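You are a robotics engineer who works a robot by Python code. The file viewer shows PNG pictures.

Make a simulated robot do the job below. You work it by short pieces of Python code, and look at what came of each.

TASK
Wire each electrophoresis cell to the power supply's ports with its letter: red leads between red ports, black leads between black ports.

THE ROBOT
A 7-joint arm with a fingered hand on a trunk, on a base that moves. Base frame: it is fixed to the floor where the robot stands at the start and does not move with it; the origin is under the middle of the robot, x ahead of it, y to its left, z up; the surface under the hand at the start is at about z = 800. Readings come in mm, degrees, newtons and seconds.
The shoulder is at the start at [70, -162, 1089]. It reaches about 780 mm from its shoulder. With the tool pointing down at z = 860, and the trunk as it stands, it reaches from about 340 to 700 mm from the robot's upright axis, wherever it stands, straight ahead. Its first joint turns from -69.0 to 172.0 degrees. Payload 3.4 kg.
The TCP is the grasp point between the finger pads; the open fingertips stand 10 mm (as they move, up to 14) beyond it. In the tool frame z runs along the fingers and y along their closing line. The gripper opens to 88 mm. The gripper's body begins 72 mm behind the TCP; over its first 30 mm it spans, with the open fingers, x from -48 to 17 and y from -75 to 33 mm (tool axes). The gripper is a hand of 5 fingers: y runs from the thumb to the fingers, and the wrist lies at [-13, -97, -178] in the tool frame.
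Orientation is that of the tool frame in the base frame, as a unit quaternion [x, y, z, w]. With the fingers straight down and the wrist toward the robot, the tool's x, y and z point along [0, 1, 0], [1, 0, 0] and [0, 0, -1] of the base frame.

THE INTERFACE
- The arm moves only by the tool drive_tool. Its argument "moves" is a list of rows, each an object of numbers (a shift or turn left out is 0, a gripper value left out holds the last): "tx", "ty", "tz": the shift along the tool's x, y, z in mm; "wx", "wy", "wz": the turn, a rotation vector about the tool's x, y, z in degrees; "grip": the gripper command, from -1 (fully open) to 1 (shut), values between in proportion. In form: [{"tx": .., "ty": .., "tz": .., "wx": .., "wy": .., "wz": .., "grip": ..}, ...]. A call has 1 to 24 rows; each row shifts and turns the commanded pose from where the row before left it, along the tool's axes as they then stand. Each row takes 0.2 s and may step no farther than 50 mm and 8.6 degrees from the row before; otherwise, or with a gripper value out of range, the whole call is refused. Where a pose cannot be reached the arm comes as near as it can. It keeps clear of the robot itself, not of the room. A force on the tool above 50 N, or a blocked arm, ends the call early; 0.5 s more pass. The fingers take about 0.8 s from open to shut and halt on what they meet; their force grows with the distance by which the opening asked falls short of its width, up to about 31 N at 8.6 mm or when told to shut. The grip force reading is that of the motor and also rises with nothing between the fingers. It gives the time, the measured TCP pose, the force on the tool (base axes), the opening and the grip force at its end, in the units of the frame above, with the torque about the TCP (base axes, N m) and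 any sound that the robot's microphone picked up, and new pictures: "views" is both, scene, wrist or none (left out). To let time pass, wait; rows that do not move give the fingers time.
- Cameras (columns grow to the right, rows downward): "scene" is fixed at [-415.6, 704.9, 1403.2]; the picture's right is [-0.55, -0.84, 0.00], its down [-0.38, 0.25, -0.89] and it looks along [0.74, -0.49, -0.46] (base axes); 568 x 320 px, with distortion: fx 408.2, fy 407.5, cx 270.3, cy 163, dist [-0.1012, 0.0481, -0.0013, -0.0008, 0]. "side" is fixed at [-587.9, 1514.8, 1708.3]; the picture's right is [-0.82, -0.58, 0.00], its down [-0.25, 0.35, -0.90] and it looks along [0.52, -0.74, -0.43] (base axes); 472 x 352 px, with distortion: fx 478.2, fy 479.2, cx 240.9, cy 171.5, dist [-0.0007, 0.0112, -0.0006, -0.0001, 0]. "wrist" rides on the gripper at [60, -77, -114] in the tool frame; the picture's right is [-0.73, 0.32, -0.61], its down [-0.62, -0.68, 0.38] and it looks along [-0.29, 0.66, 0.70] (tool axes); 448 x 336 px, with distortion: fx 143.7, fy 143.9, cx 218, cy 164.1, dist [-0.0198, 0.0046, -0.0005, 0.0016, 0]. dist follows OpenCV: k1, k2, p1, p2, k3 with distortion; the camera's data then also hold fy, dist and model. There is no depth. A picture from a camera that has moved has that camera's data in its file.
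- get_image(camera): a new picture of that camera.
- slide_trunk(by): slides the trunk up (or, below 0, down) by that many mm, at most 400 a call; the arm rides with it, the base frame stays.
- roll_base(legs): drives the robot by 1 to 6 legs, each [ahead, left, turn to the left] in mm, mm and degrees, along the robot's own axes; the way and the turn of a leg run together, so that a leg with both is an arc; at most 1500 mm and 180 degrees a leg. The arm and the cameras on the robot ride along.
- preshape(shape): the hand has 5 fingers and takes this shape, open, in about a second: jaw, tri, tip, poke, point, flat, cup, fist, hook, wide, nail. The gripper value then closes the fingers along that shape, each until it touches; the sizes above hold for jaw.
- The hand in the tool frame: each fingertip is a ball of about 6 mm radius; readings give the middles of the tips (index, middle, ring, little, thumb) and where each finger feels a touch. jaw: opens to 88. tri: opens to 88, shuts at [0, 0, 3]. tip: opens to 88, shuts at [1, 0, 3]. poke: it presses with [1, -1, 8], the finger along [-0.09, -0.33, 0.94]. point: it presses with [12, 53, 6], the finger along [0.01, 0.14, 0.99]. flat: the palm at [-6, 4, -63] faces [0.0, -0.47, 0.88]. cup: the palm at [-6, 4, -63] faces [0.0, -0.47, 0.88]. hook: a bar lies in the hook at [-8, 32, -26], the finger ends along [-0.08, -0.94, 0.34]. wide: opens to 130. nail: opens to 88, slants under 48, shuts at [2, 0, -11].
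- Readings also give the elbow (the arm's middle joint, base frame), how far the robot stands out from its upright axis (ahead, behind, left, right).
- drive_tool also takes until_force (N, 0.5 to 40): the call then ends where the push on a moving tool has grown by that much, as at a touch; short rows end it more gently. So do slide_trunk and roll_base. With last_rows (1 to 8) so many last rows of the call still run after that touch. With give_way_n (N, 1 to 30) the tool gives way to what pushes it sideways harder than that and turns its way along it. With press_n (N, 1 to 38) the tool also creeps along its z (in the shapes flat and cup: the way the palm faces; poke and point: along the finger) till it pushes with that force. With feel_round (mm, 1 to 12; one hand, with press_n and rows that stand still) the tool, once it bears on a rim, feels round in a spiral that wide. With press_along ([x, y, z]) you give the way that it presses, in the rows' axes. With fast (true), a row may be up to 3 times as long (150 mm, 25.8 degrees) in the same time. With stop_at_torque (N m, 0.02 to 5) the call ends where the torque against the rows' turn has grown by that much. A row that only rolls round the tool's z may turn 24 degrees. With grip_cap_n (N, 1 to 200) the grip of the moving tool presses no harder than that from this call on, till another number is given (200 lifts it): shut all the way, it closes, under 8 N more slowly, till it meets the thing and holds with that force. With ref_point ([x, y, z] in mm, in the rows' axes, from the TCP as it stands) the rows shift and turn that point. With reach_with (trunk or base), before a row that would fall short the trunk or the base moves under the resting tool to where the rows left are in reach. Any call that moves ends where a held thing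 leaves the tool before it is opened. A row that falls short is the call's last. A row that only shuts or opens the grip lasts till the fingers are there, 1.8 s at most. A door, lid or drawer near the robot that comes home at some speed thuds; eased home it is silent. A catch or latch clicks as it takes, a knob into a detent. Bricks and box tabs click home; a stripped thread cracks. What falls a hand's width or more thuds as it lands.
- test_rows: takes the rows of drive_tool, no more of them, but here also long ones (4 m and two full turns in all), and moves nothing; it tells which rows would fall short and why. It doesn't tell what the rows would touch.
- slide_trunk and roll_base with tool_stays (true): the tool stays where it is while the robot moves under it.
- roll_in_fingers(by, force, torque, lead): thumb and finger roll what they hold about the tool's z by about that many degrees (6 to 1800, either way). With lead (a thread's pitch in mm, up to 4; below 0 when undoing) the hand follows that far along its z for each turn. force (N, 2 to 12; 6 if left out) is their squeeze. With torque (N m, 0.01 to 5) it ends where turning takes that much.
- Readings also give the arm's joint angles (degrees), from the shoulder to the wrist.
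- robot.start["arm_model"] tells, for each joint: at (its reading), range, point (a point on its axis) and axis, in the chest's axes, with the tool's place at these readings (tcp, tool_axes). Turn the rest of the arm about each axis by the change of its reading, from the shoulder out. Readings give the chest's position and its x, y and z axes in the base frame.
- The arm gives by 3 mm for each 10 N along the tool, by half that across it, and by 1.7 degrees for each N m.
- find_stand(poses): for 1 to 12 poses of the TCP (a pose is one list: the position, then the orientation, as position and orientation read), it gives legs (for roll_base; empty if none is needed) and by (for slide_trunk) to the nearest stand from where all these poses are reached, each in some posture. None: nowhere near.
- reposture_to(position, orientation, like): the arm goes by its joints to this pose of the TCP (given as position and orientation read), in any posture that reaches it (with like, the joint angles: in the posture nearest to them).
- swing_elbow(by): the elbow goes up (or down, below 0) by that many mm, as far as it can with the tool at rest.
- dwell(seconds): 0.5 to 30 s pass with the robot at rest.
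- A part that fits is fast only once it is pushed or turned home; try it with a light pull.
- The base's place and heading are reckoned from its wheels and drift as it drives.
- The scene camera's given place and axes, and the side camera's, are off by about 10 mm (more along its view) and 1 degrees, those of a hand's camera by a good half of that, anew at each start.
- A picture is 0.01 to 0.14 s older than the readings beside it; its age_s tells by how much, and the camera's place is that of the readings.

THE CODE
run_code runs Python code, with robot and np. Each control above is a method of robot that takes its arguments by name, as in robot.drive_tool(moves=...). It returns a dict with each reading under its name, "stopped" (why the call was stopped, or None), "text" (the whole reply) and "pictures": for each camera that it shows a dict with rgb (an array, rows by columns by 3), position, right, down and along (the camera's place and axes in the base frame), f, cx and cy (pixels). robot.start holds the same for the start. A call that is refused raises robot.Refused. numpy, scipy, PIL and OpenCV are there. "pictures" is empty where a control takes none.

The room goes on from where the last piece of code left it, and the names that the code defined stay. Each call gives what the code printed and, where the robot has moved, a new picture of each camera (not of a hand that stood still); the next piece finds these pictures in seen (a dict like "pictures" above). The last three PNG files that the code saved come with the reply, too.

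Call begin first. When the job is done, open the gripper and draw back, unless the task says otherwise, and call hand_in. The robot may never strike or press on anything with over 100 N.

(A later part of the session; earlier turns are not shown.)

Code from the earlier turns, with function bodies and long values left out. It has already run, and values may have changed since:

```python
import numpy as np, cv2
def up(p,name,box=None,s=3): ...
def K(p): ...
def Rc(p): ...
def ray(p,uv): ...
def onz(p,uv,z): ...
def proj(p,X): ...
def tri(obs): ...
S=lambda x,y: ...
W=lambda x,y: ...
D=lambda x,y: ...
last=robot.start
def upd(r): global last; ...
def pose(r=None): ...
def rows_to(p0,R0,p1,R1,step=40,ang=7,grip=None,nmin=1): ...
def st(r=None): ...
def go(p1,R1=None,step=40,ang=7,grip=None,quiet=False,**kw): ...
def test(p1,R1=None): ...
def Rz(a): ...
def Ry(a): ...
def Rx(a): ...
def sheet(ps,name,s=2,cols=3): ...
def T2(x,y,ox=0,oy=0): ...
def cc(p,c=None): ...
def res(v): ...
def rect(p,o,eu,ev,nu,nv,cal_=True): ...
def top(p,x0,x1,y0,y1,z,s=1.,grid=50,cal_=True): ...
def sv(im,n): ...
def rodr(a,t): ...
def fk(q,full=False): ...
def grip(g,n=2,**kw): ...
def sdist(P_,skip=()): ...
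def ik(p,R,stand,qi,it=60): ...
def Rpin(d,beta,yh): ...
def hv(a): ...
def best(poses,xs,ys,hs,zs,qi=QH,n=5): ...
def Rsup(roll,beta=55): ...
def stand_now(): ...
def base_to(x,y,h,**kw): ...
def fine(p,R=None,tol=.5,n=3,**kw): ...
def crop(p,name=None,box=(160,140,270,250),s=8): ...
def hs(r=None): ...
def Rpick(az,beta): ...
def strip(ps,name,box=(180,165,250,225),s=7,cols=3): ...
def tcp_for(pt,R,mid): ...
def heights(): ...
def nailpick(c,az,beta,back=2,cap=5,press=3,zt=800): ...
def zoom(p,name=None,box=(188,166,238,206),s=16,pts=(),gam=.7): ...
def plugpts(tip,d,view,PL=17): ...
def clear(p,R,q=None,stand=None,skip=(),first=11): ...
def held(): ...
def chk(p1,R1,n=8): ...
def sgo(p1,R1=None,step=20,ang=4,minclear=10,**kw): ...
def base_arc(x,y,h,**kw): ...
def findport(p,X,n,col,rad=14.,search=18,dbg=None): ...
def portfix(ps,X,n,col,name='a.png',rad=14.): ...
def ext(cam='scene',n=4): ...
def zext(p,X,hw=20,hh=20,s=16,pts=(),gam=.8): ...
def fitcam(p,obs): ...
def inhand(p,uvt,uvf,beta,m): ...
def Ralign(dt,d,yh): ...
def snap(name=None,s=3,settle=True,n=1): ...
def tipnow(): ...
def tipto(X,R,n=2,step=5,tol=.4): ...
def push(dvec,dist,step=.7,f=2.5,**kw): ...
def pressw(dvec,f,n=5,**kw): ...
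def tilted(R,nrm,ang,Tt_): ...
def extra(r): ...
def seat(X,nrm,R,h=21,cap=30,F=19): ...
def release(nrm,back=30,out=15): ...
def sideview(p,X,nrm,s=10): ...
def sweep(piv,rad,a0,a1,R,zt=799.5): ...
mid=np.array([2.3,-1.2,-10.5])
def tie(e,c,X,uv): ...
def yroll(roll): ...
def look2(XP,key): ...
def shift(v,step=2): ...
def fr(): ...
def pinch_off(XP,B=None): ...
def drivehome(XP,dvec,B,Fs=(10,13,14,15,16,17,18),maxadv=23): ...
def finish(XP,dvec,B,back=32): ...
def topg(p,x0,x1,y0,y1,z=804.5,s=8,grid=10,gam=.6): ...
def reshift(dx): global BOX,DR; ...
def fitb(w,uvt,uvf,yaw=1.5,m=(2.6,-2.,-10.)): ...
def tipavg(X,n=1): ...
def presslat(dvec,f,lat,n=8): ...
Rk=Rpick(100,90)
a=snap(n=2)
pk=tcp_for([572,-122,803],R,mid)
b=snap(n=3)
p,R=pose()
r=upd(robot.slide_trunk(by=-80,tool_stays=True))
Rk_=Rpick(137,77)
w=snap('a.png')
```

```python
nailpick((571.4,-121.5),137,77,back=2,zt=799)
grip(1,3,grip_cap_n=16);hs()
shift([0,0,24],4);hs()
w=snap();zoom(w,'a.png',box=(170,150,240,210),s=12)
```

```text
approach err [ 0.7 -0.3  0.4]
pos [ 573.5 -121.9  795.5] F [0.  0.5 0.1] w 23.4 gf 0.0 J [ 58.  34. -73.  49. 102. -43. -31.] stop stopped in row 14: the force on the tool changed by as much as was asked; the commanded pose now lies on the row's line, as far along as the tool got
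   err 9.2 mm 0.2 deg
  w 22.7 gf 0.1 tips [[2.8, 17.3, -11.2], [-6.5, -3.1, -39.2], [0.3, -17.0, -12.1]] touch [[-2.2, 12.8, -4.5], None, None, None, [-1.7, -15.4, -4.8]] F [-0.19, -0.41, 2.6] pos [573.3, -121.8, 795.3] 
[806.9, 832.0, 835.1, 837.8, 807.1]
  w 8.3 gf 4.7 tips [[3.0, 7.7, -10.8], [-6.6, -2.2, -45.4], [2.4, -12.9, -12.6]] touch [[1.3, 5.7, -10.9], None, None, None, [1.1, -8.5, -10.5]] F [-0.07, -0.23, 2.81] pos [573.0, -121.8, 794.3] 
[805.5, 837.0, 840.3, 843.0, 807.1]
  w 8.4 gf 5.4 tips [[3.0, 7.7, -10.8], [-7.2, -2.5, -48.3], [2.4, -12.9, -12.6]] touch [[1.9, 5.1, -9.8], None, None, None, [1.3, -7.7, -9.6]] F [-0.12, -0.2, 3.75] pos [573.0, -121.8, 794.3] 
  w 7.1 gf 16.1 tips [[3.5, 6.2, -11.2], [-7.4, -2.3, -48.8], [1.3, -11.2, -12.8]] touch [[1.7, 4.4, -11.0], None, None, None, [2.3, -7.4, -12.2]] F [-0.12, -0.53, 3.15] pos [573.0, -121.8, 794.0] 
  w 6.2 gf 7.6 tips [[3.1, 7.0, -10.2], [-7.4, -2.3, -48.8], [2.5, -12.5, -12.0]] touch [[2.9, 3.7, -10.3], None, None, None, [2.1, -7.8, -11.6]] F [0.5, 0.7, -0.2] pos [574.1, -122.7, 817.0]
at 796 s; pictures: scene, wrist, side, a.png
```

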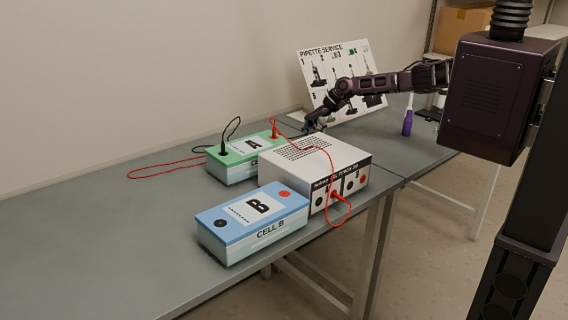

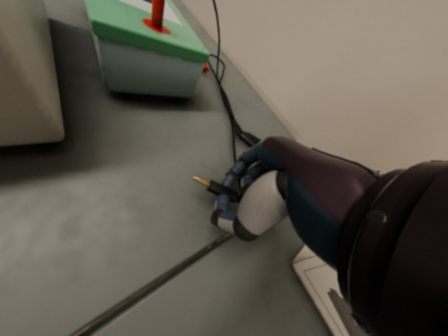

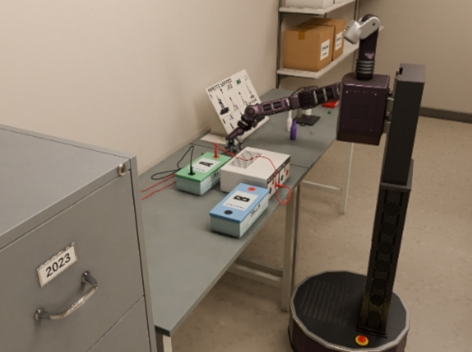

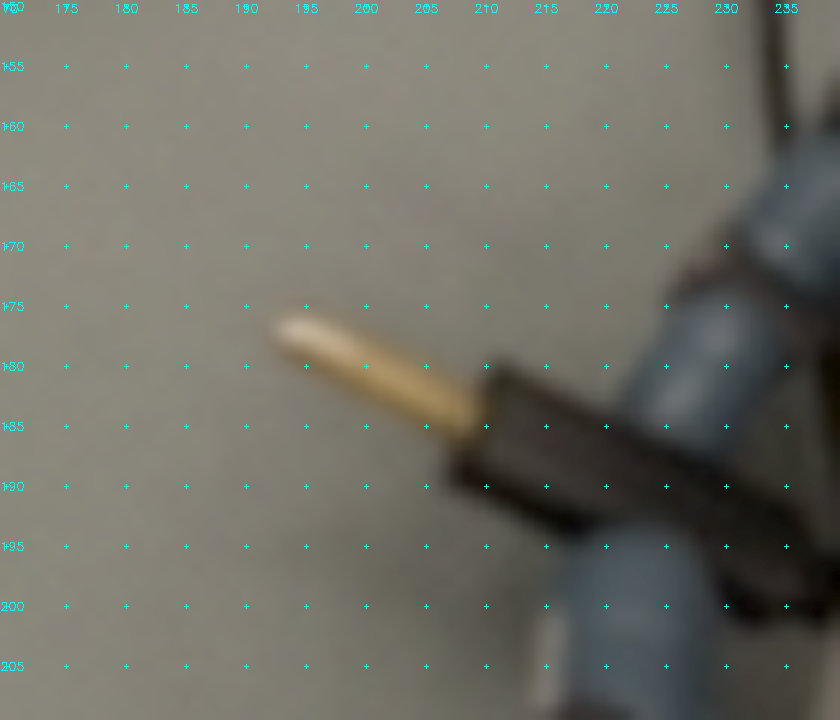

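```python
print(fitb(w,(192.6,176.4),(209,184.8)))
p,R=pose()
sgo([580,-80,900],R,step=10);hs()
w=snap('a.png')
sgo([585,-40,950],R,step=10);hs()
w2=snap('b.png')
```

```text
beta 69.0 [35.6 -2.4  3.6] {'yaw': 1.6, 'pin': 18.1, 'front': 17.5, 'off': -1.6}
(array([35.6, -2.4,  3.6]), array([0.9, 0. , 0.4]), np.float64(69.0))
at [580.9 -80.8 899.6] J [ 69.  36. -75.  63.  93. -50. -10.] clear ((39.0, 'card', 15), 33, np.float64(0.0)) w 6.2 gf 6.8
  w 6.2 gf 6.8 tips [[3.1, 7.0, -10.2], [-7.4, -2.3, -48.8], [2.5, -12.5, -12.0]] touch [[2.5, 3.1, -10.1], None, None, None, [1.6, -8.3, -12.1]] F [-0.3, 0.5, 0.4] pos [580.9, -80.8, 899.6] 
at [583.5 -39.5 951.5] J [ 76.  32. -77.  63.  92. -53.  -3.] clear ((44.5, 'card', 22), 29, np.float64(0.0)) w 6.2 gf 7.2
  w 6.2 gf 7.2 tips [[3.1, 7.0, -10.2], [-7.4, -2.3, -48.8], [2.5, -12.5, -12.0]] touch [[3.3, 3.9, -9.6], None, None, None, [1.7, -8.0, -12.0]] F [-0.1, 0.6, -0.2] pos [583.5, -39.5, 951.5]
at 801 s; pictures: scene, wrist, side, a.png, b.png
```

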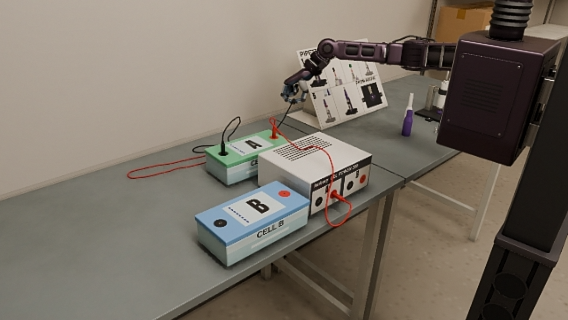

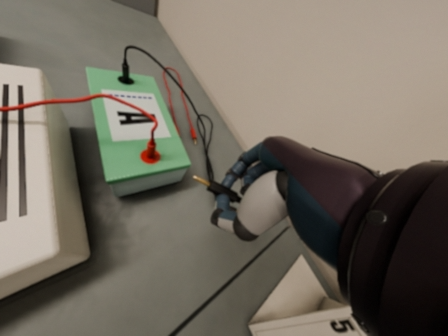

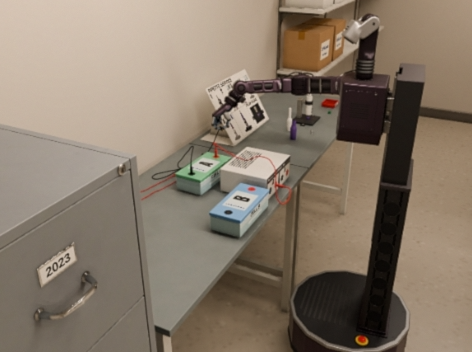

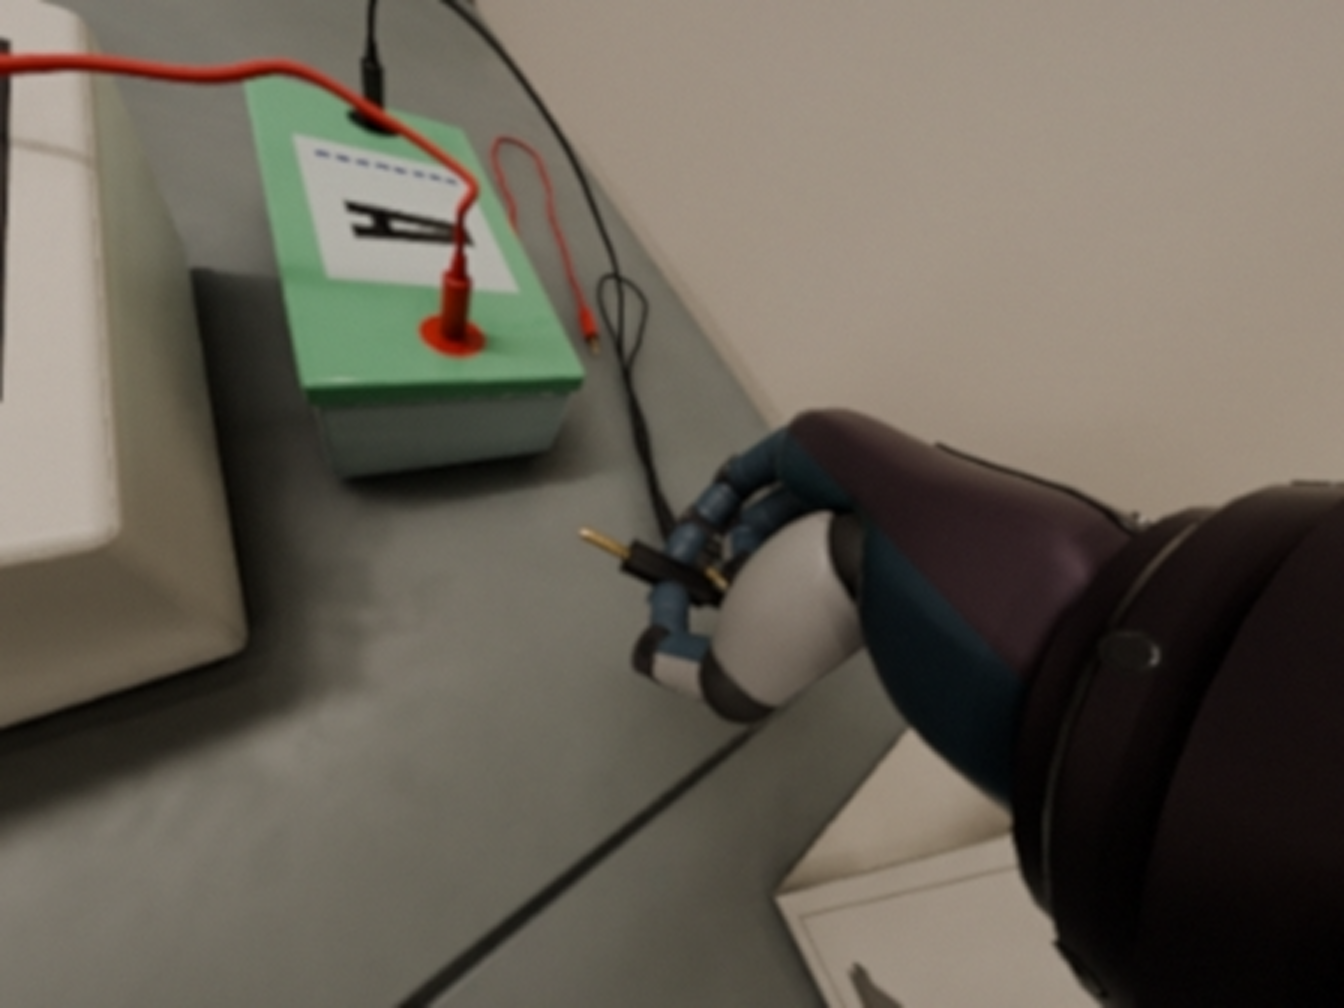

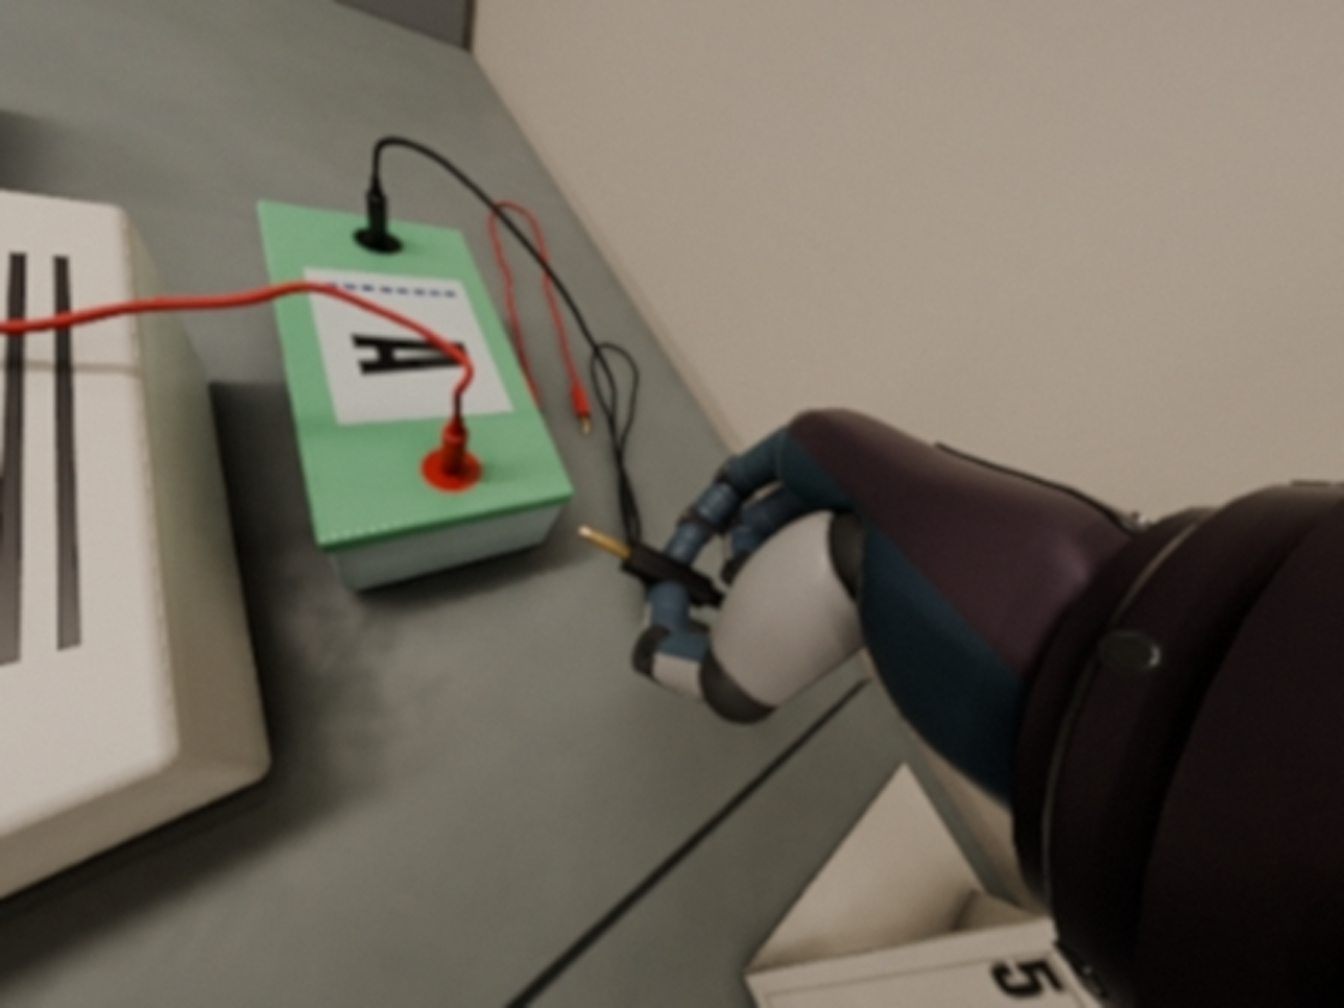

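```python
p,R=pose()
sgo([590,10,1020],R,step=10);hs()
w=snap(n=3);e=ext();s_=ext('side')
sv(np.hstack([zoom(w,box=(160,120,260,230),s=7),zoom(e,box=(200,60,310,170),s=7)]),'a.png')
zoom(s_,'b.png',box=(160,80,260,200),s=8)
```

```text
at [ 588.5   11.1 1019.4] J [ 84.  24. -75.  56.  91. -60.   0.] clear ((81.3, 'card', 22), 24, np.float64(0.0)) w 5.8 gf 7.2
  w 5.8 gf 7.2 tips [[2.2, 6.2, -10.0], [-7.4, -2.3, -48.8], [1.8, -12.2, -11.2]] touch [[3.0, 2.9, -9.4], None, None, None, [2.0, -9.4, -9.4]] F [0.0, -0.7, -0.8] pos [588.5, 11.1, 1019.4]
at 804 s; pictures: scene, wrist, side, a.png, b.png
```

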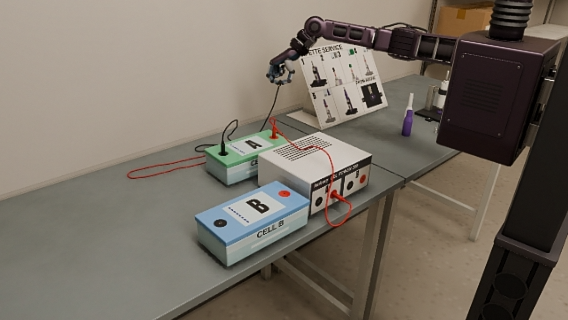

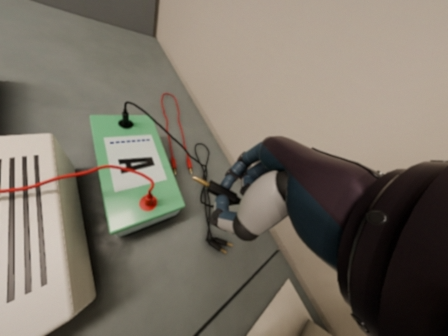

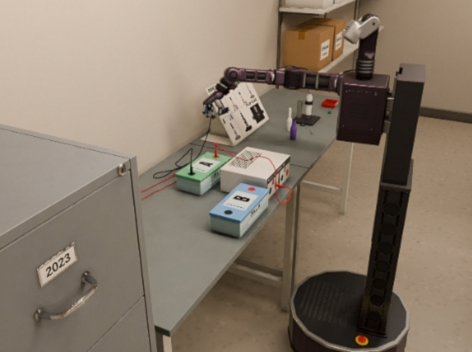

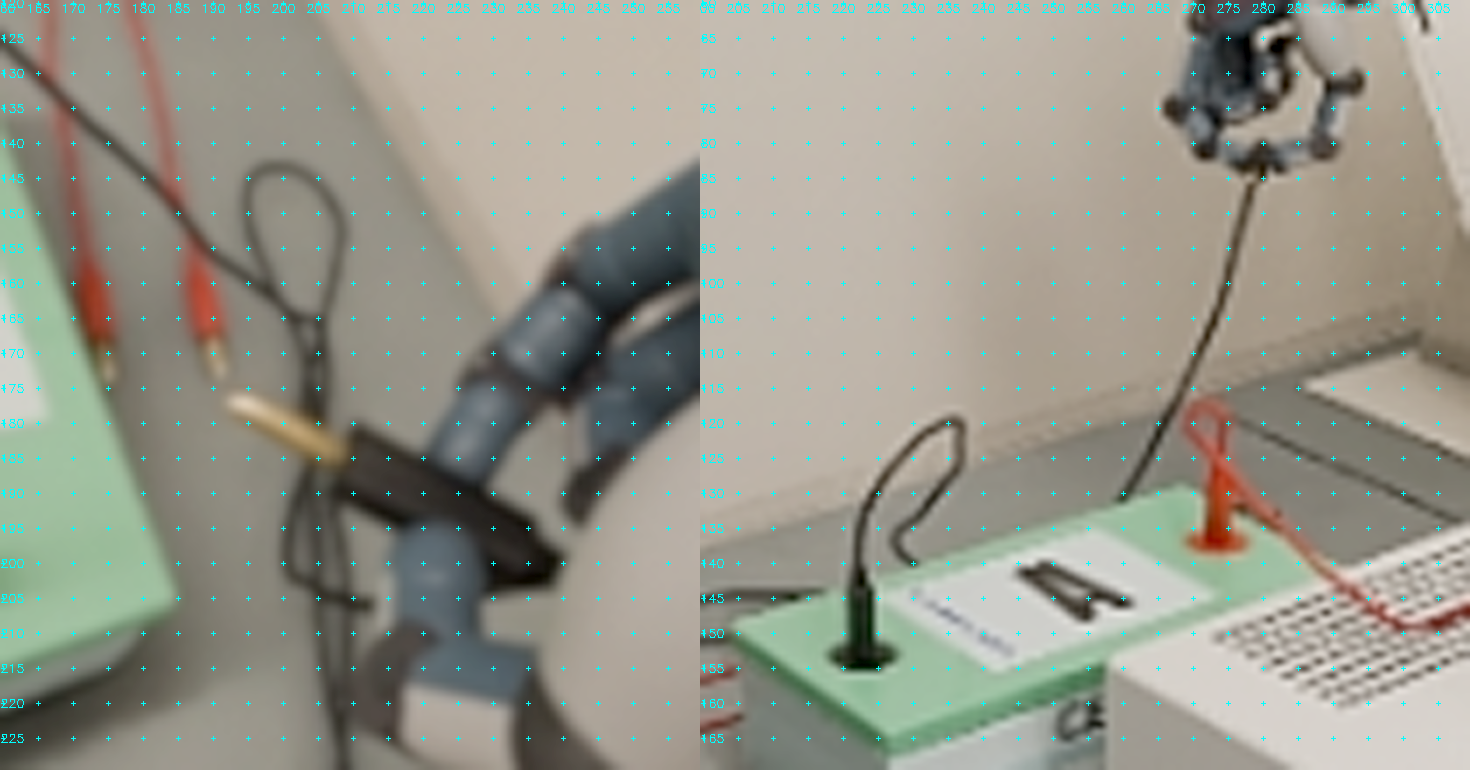

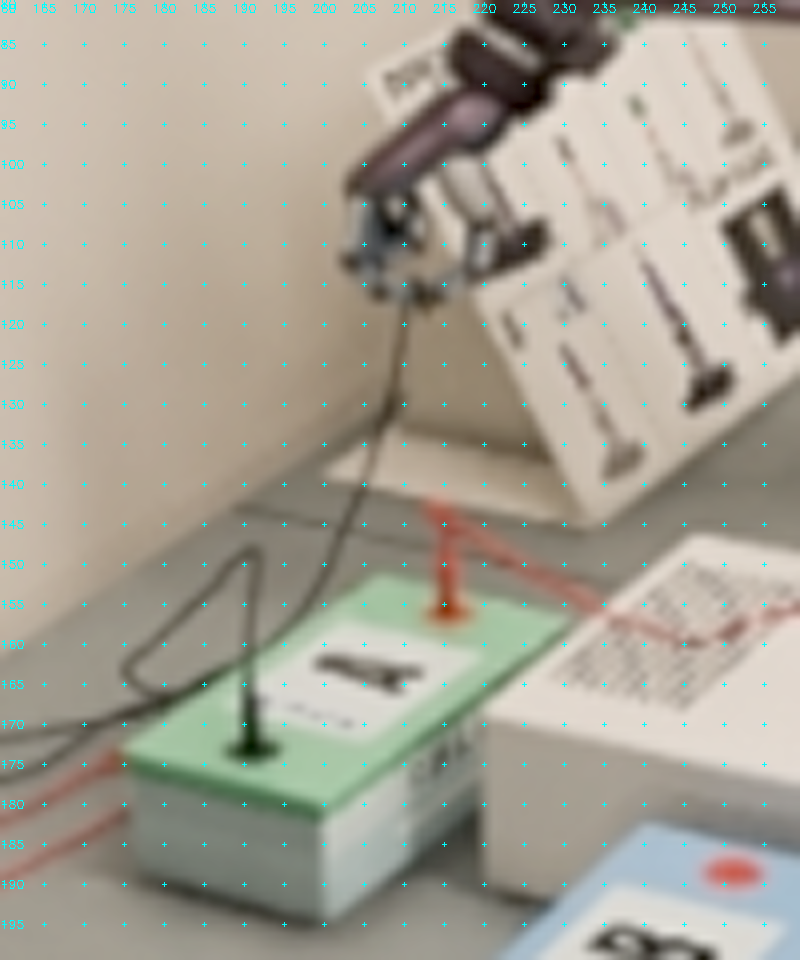

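```python
p,R=pose()
upd(robot.slide_trunk(by=50));hs()
sgo([575,70,1085],R,step=10);hs()
w=snap(n=3);e=ext();s_=ext('side')
sv(np.hstack([zoom(w,box=(150,140,250,260),s=7),zoom(e,box=(180,40,300,160),s=7)]),'a.png')
zoom(s_,'b.png',box=(140,70,260,200),s=7)
```

```text
w 5.3 gf 7.4 tips [[2.9, 7.2, -10.7], [-7.4, -2.3, -48.8], [1.8, -12.2, -11.2]] touch [[2.9, 3.1, -10.2], None, None, None, [1.6, -8.2, -9.9]] F [0.4, 0.1, 0.0] pos [588.8, 9.4, 1067.1] 
at [ 575.2   72.2 1086.9] J [ 87.  15. -78.  52.  91. -59.   6.] clear ((177.4, 'card', 15), 23, np.float64(0.0)) w 5.3 gf 7.1
  w 5.3 gf 7.1 tips [[2.9, 7.2, -10.7], [-7.4, -2.3, -48.8], [1.8, -12.2, -11.2]] touch [[2.7, 2.8, -10.5], None, None, None, [2.2, -9.0, -10.6]] F [-0.6, -0.3, -0.7] pos [575.2, 72.2, 1086.9]
at 808 s; pictures: scene, wrist, side, a.png, b.png
```

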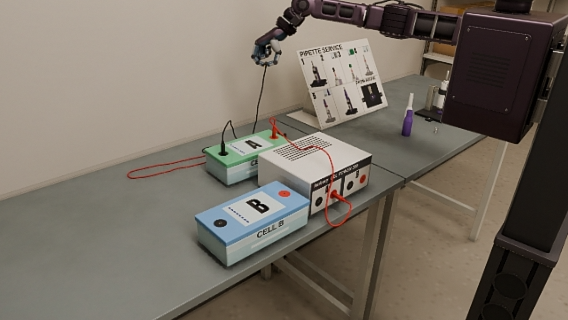

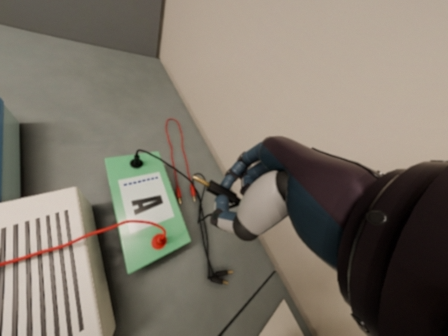

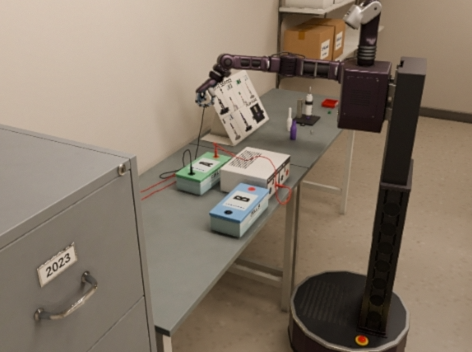

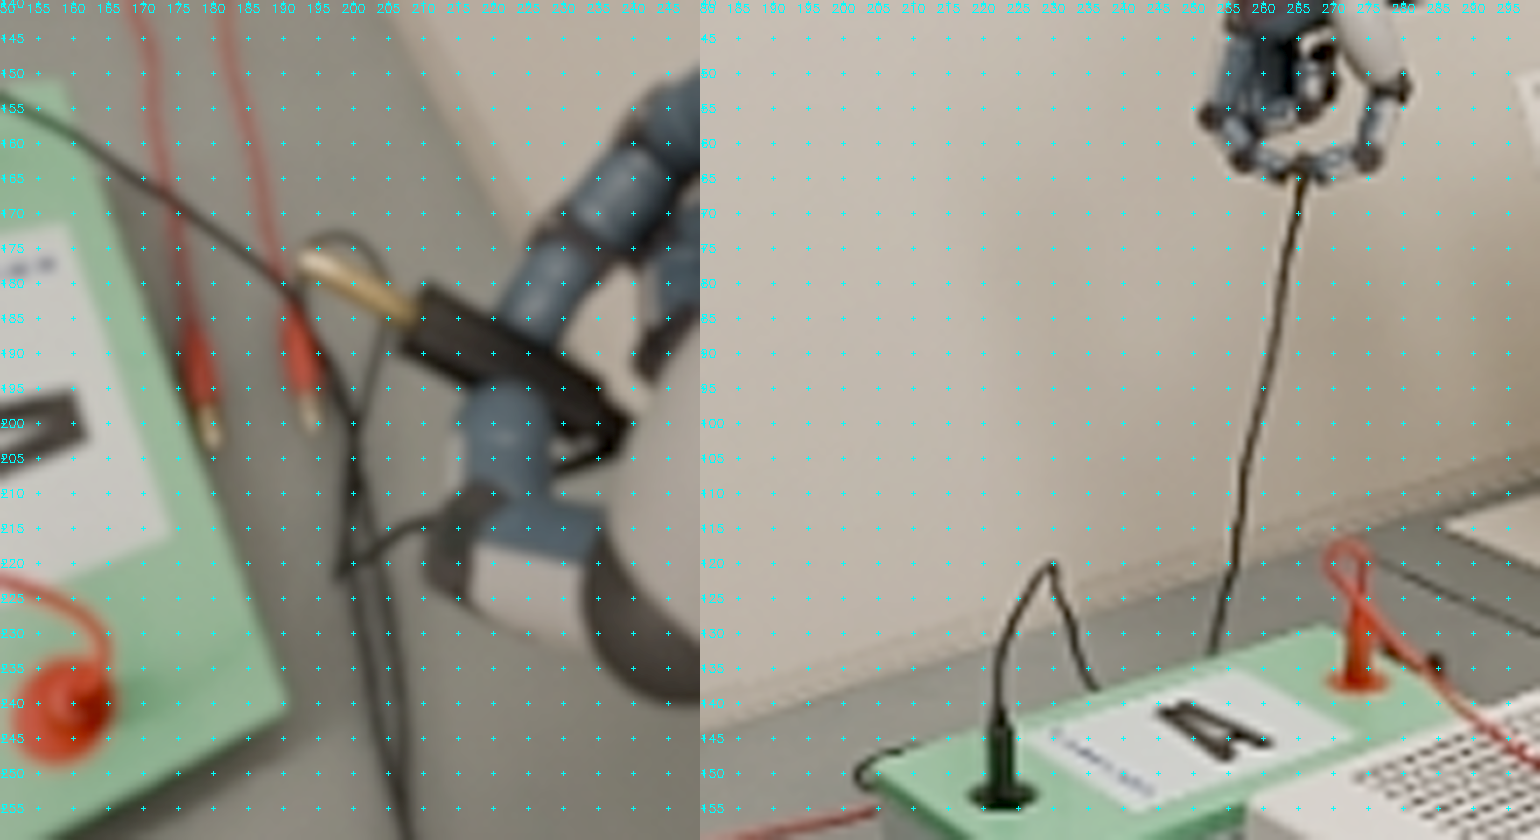

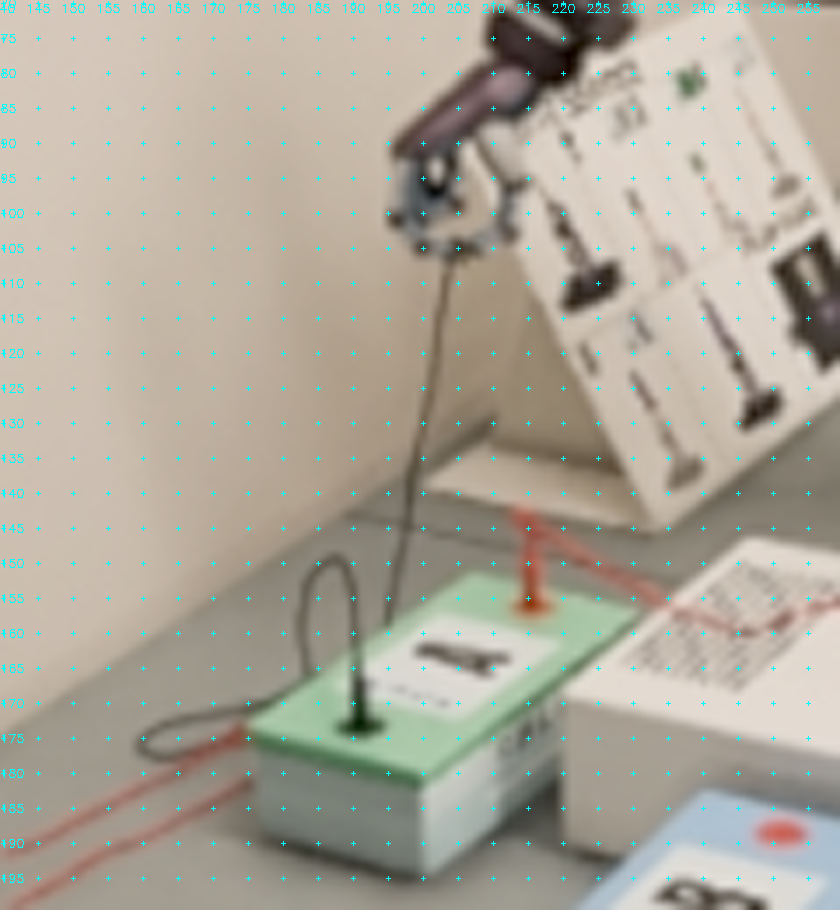

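```python
p,R=pose()
upd(robot.slide_trunk(by=30));hs()
sgo([560,120,1140],R,step=6);hs()
w=snap(n=3);e=ext();s_=ext('side')
sv(np.hstack([zoom(w,box=(150,160,250,320),s=6),zoom(e,box=(180,20,300,180),s=6)]),'a.png')
zoom(s_,'b.png',box=(140,70,260,200),s=7)
```

```text
w 5.3 gf 7.2 tips [[2.9, 7.2, -10.7], [-7.4, -2.3, -48.8], [1.8, -12.3, -11.9]] touch [[3.0, 2.7, -9.8], None, None, None, [2.6, -7.4, -9.4]] F [0.5, -0.6, -0.2] pos [576.0, 71.4, 1115.6] 
at [ 560.3  119.9 1139.5] J [ 89.   8. -77.  47.  88. -61.   9.] clear ((212.0, 'wall', 14), 22, np.float64(0.0)) w 5.3 gf 7.2
  w 5.3 gf 7.2 tips [[2.9, 7.2, -10.7], [-7.4, -2.3, -48.8], [1.8, -12.3, -11.9]] touch [[2.5, 4.4, -9.9], None, None, None, [1.9, -7.9, -11.7]] F [0.2, 0.7, 0.3] pos [560.3, 119.9, 1139.5]
at 812 s; pictures: scene, wrist, side, a.png, b.png
```

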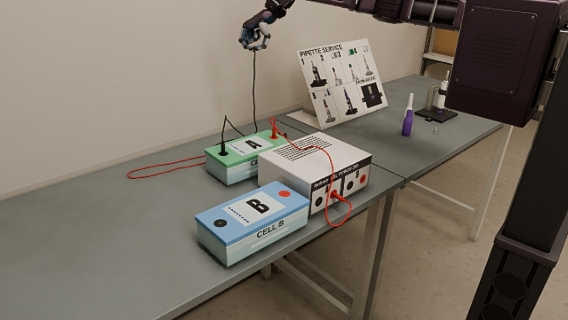

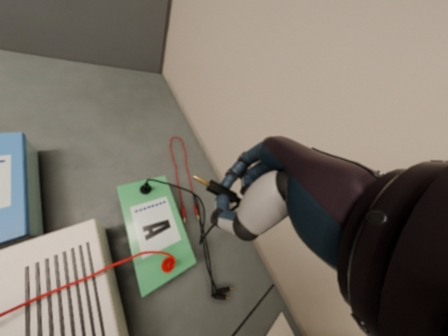

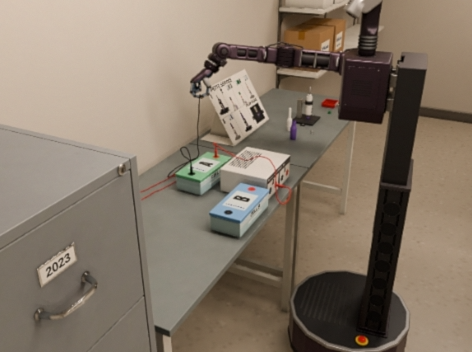

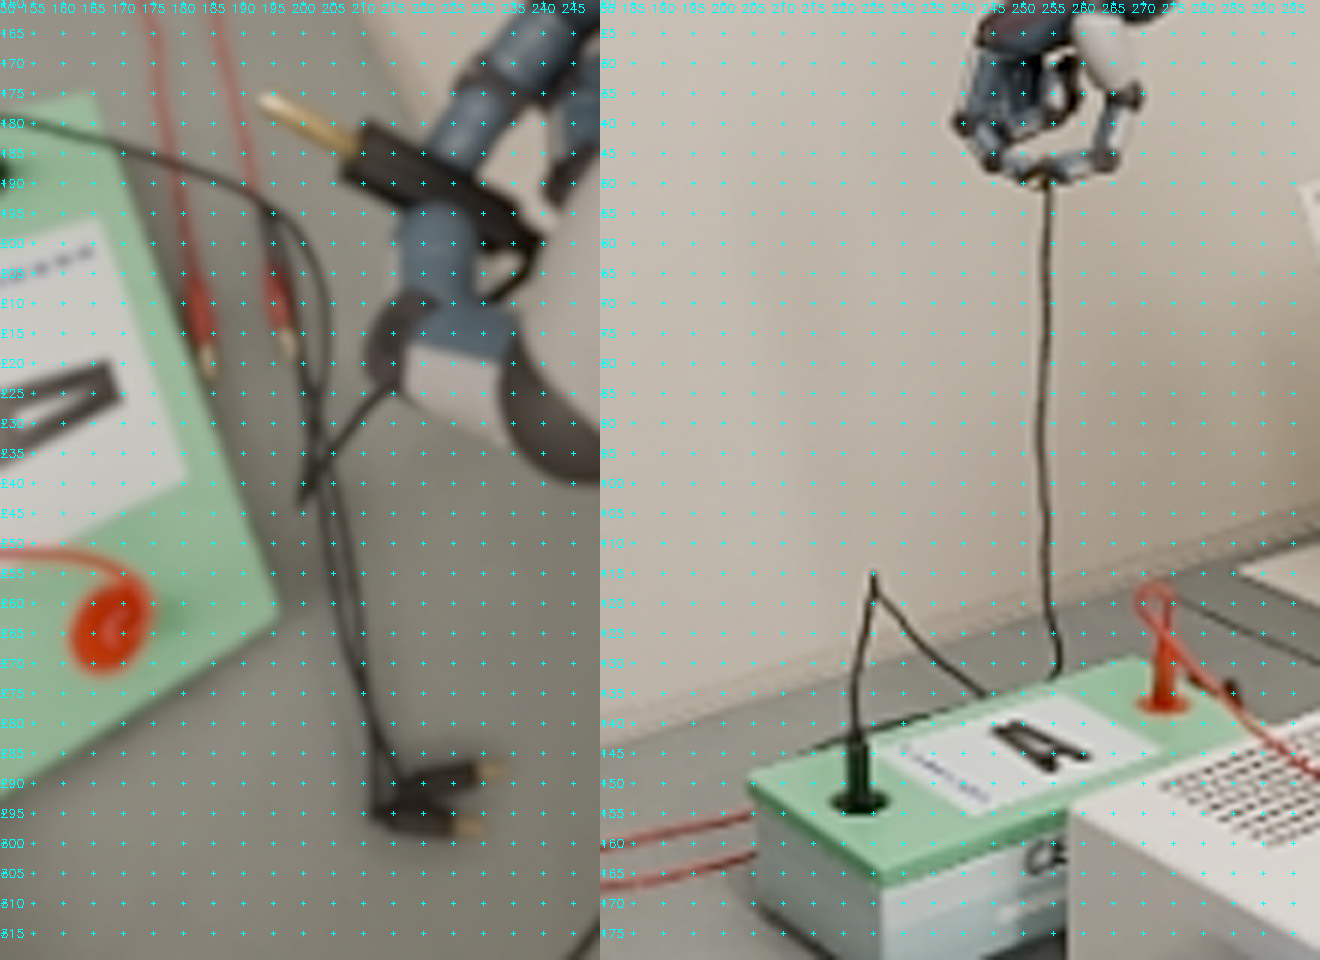

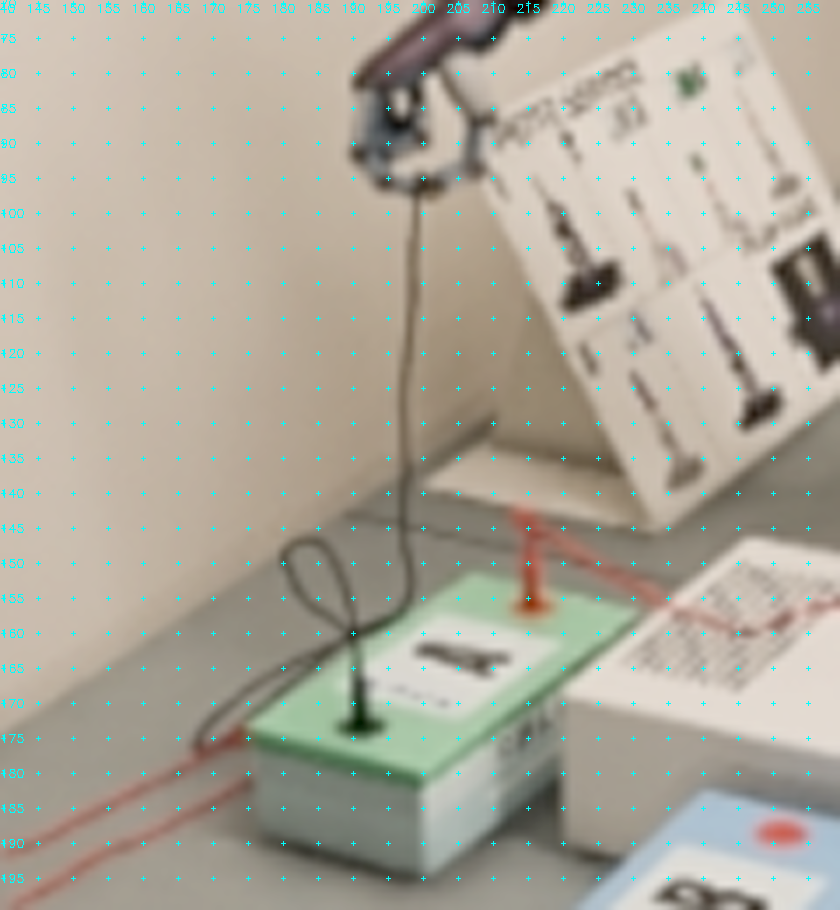

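```python
print(last['text'][-900:])
b=last['robot x, y, heading']
base_arc(b[0]-14,b[1]+100,b[2],until_force=6);hs()
w=snap(n=3);e=ext();s_=ext('side')
sv(np.hstack([zoom(w,box=(150,170,270,330),s=6),zoom(e,box=(160,20,300,180),s=6)]),'a.png')
zoom(s_,'b.png',box=(140,70,260,200),s=7)
```

```text
clock: 811.8
position: [560.3, 119.7, 1139.3]
orientation: [0.363, 0.925, 0.042, -0.106]
force: [0.3, -0.3, -0.5]
mean force: [-0.08, 0.17, 0.14]
wrist_torque: [-0.01, -0.03, 0.0]
width: 5.3
gripper_force: 7.1
shape: nail
fingertips: [[2.9, 7.2, -10.7], [-7.4, -2.3, -48.8], [-22.3, -2.8, -54.5], [-30.7, -3.8, -59.1], [1.8, -12.3, -11.9]]
touch: [[2.9, 3.9, -9.9], -, -, -, [2.1, -7.6, -11.6]]
joint angles: [89.4, 7.9, -77.2, 46.9, 88.3, -60.6, 9.2]
elbow: [354.0, -176.9, 1275.3]
trunk travel left (down, up): [-756.0, 184.0]
robot x, y, heading: [-60.9, -106.7, 15.2]
stands out: [709.0, 261.0, 261.0, 261.0]
chest position: [-57.4, -106.1, 1272.6]
chest axes: [[0.9656, 0.2602, -0.0014], [-0.2602, 0.9656, 0.0008], [0.0016, -0.0004, 1.0]]
base [-75.5, -6.5, 15.3] None tcp [546.7, 223.6, 1139.7] w 5.5
  w 5.5 gf 7.5 tips [[2.9, 7.2, -10.7], [-7.4, -2.3, -48.8], [1.8, -12.3, -11.9]] touch [[3.2, 3.7, -9.5], None, None, None, [1.3, -7.7, -11.7]] F [0.0, -0.6, -0.4] pos [546.7, 223.6, 1139.7]
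at 816 s; pictures: scene, wrist, side, a.png, b.png
```

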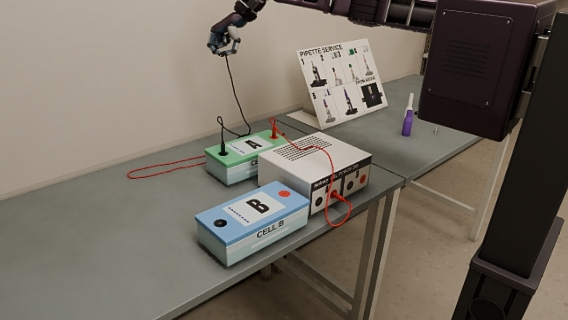

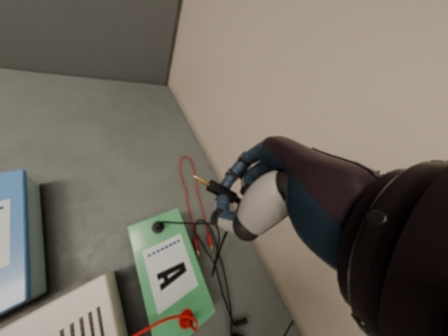

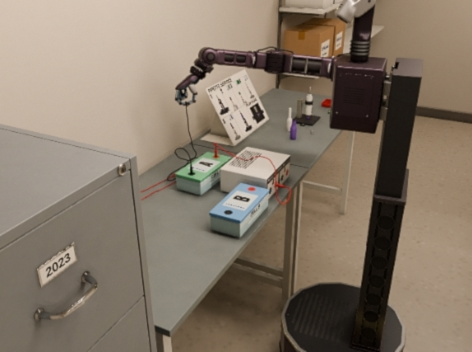

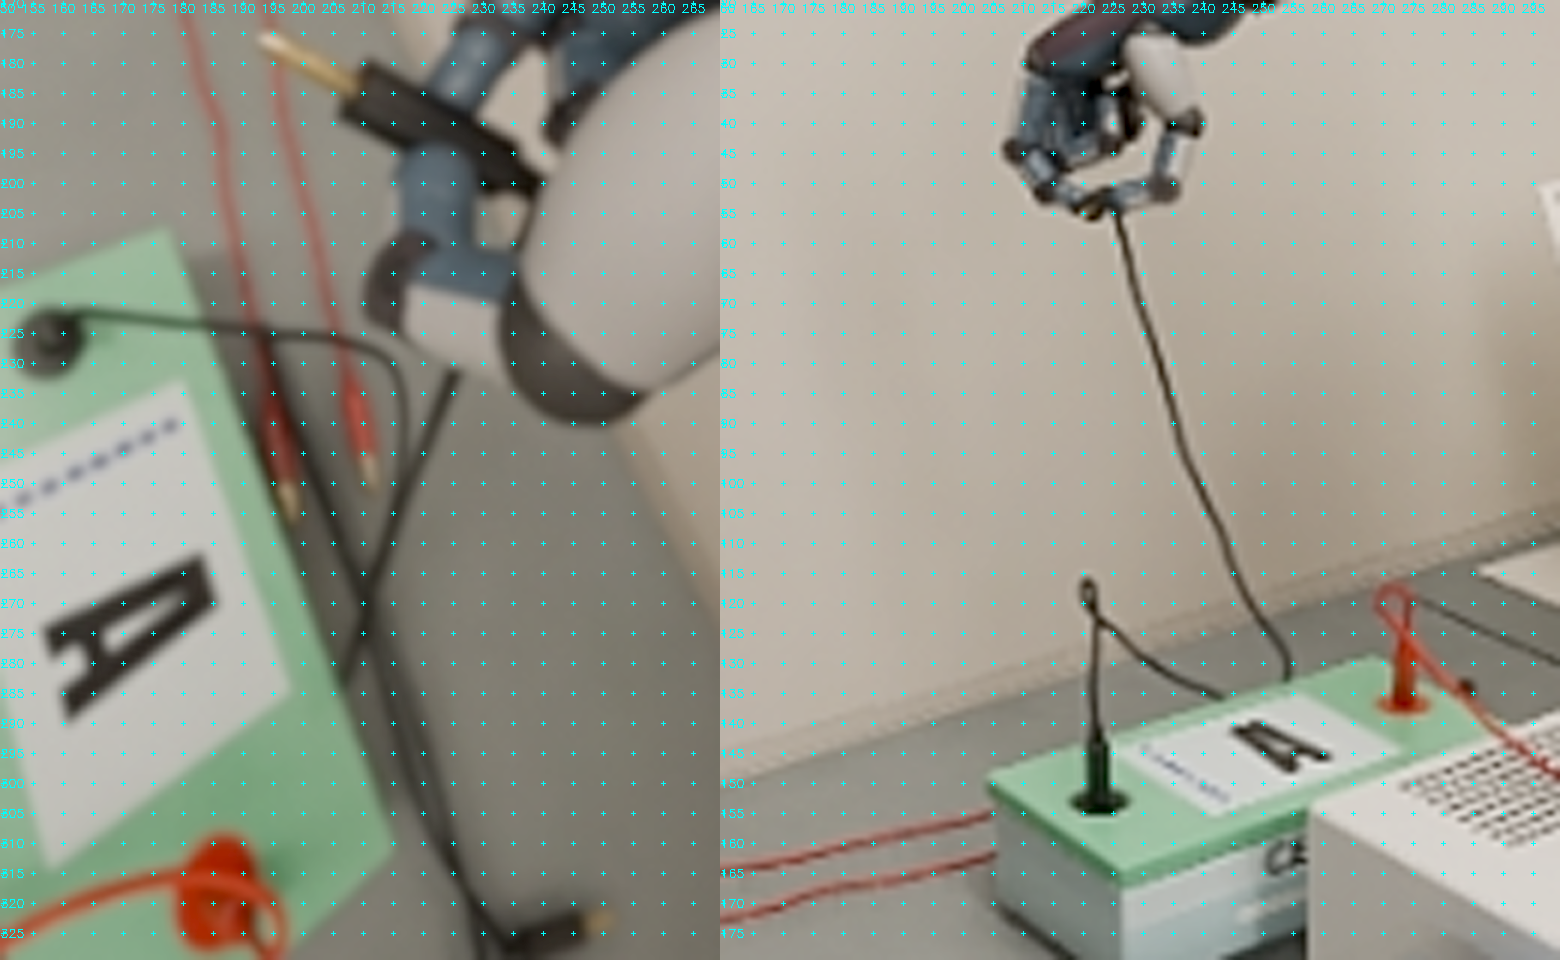

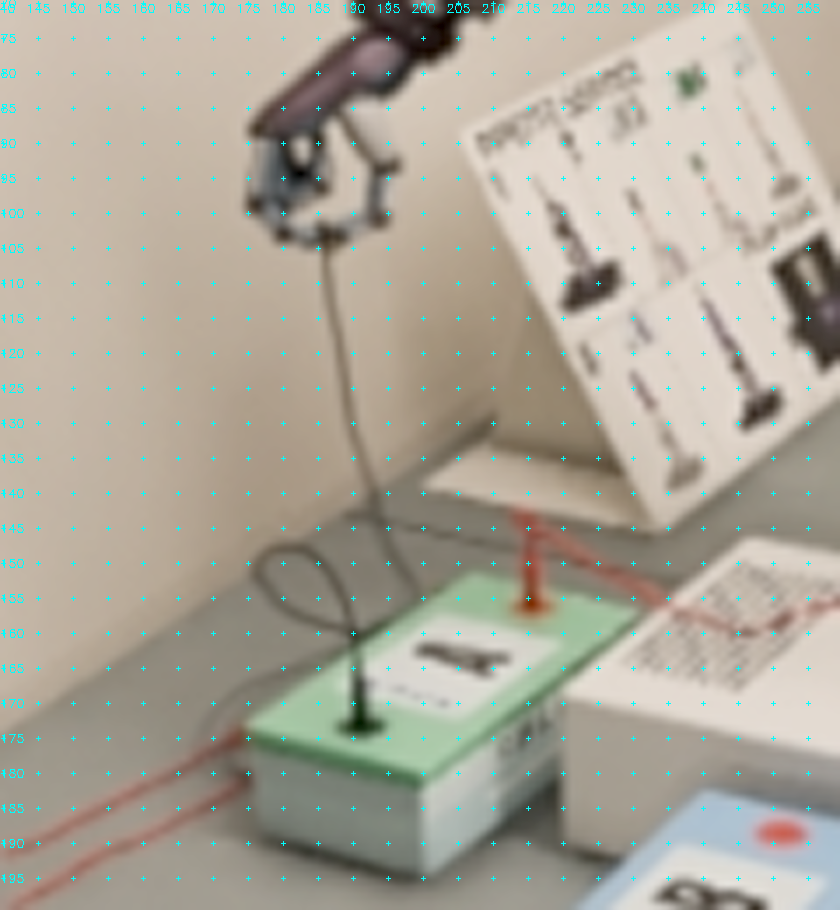

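```python
b=last['robot x, y, heading']
base_arc(b[0]-5,b[1]+110,b[2],until_force=6);hs()
upd(robot.slide_trunk(by=30));upd(robot.dwell(seconds=1.5));hs()
w=snap(n=1);e=ext(n=2);s_=ext('side',2)
sv(np.hstack([zoom(w,box=(150,176,290,336),s=6),zoom(e,box=(140,20,300,180),s=6)]),'a.png')
zoom(s_,'b.png',box=(140,70,260,200),s=7)
```

```text
base [-75.2, 105.8, 15.3] None tcp [540.9, 331.6, 1139.3] w 5.6
  w 5.6 gf 7.1 tips [[2.9, 7.2, -10.7], [-7.4, -2.3, -48.8], [1.8, -13.0, -11.6]] touch [[3.2, 3.1, -9.9], None, None, None, [1.4, -8.9, -10.2]] F [0.0, -0.3, 0.3] pos [540.9, 331.6, 1139.3] 
  w 4.9 gf 6.8 tips [[2.9, 7.2, -10.7], [-7.4, -2.3, -48.8], [2.2, -14.0, -11.7]] touch [[3.9, 3.7, -10.1], None, None, None, [2.4, -8.3, -9.7]] F [0.09, -0.11, -0.33] pos [541.6, 332.8, 1169.9]
at 823 s; pictures: scene, wrist, side, a.png, b.png
```

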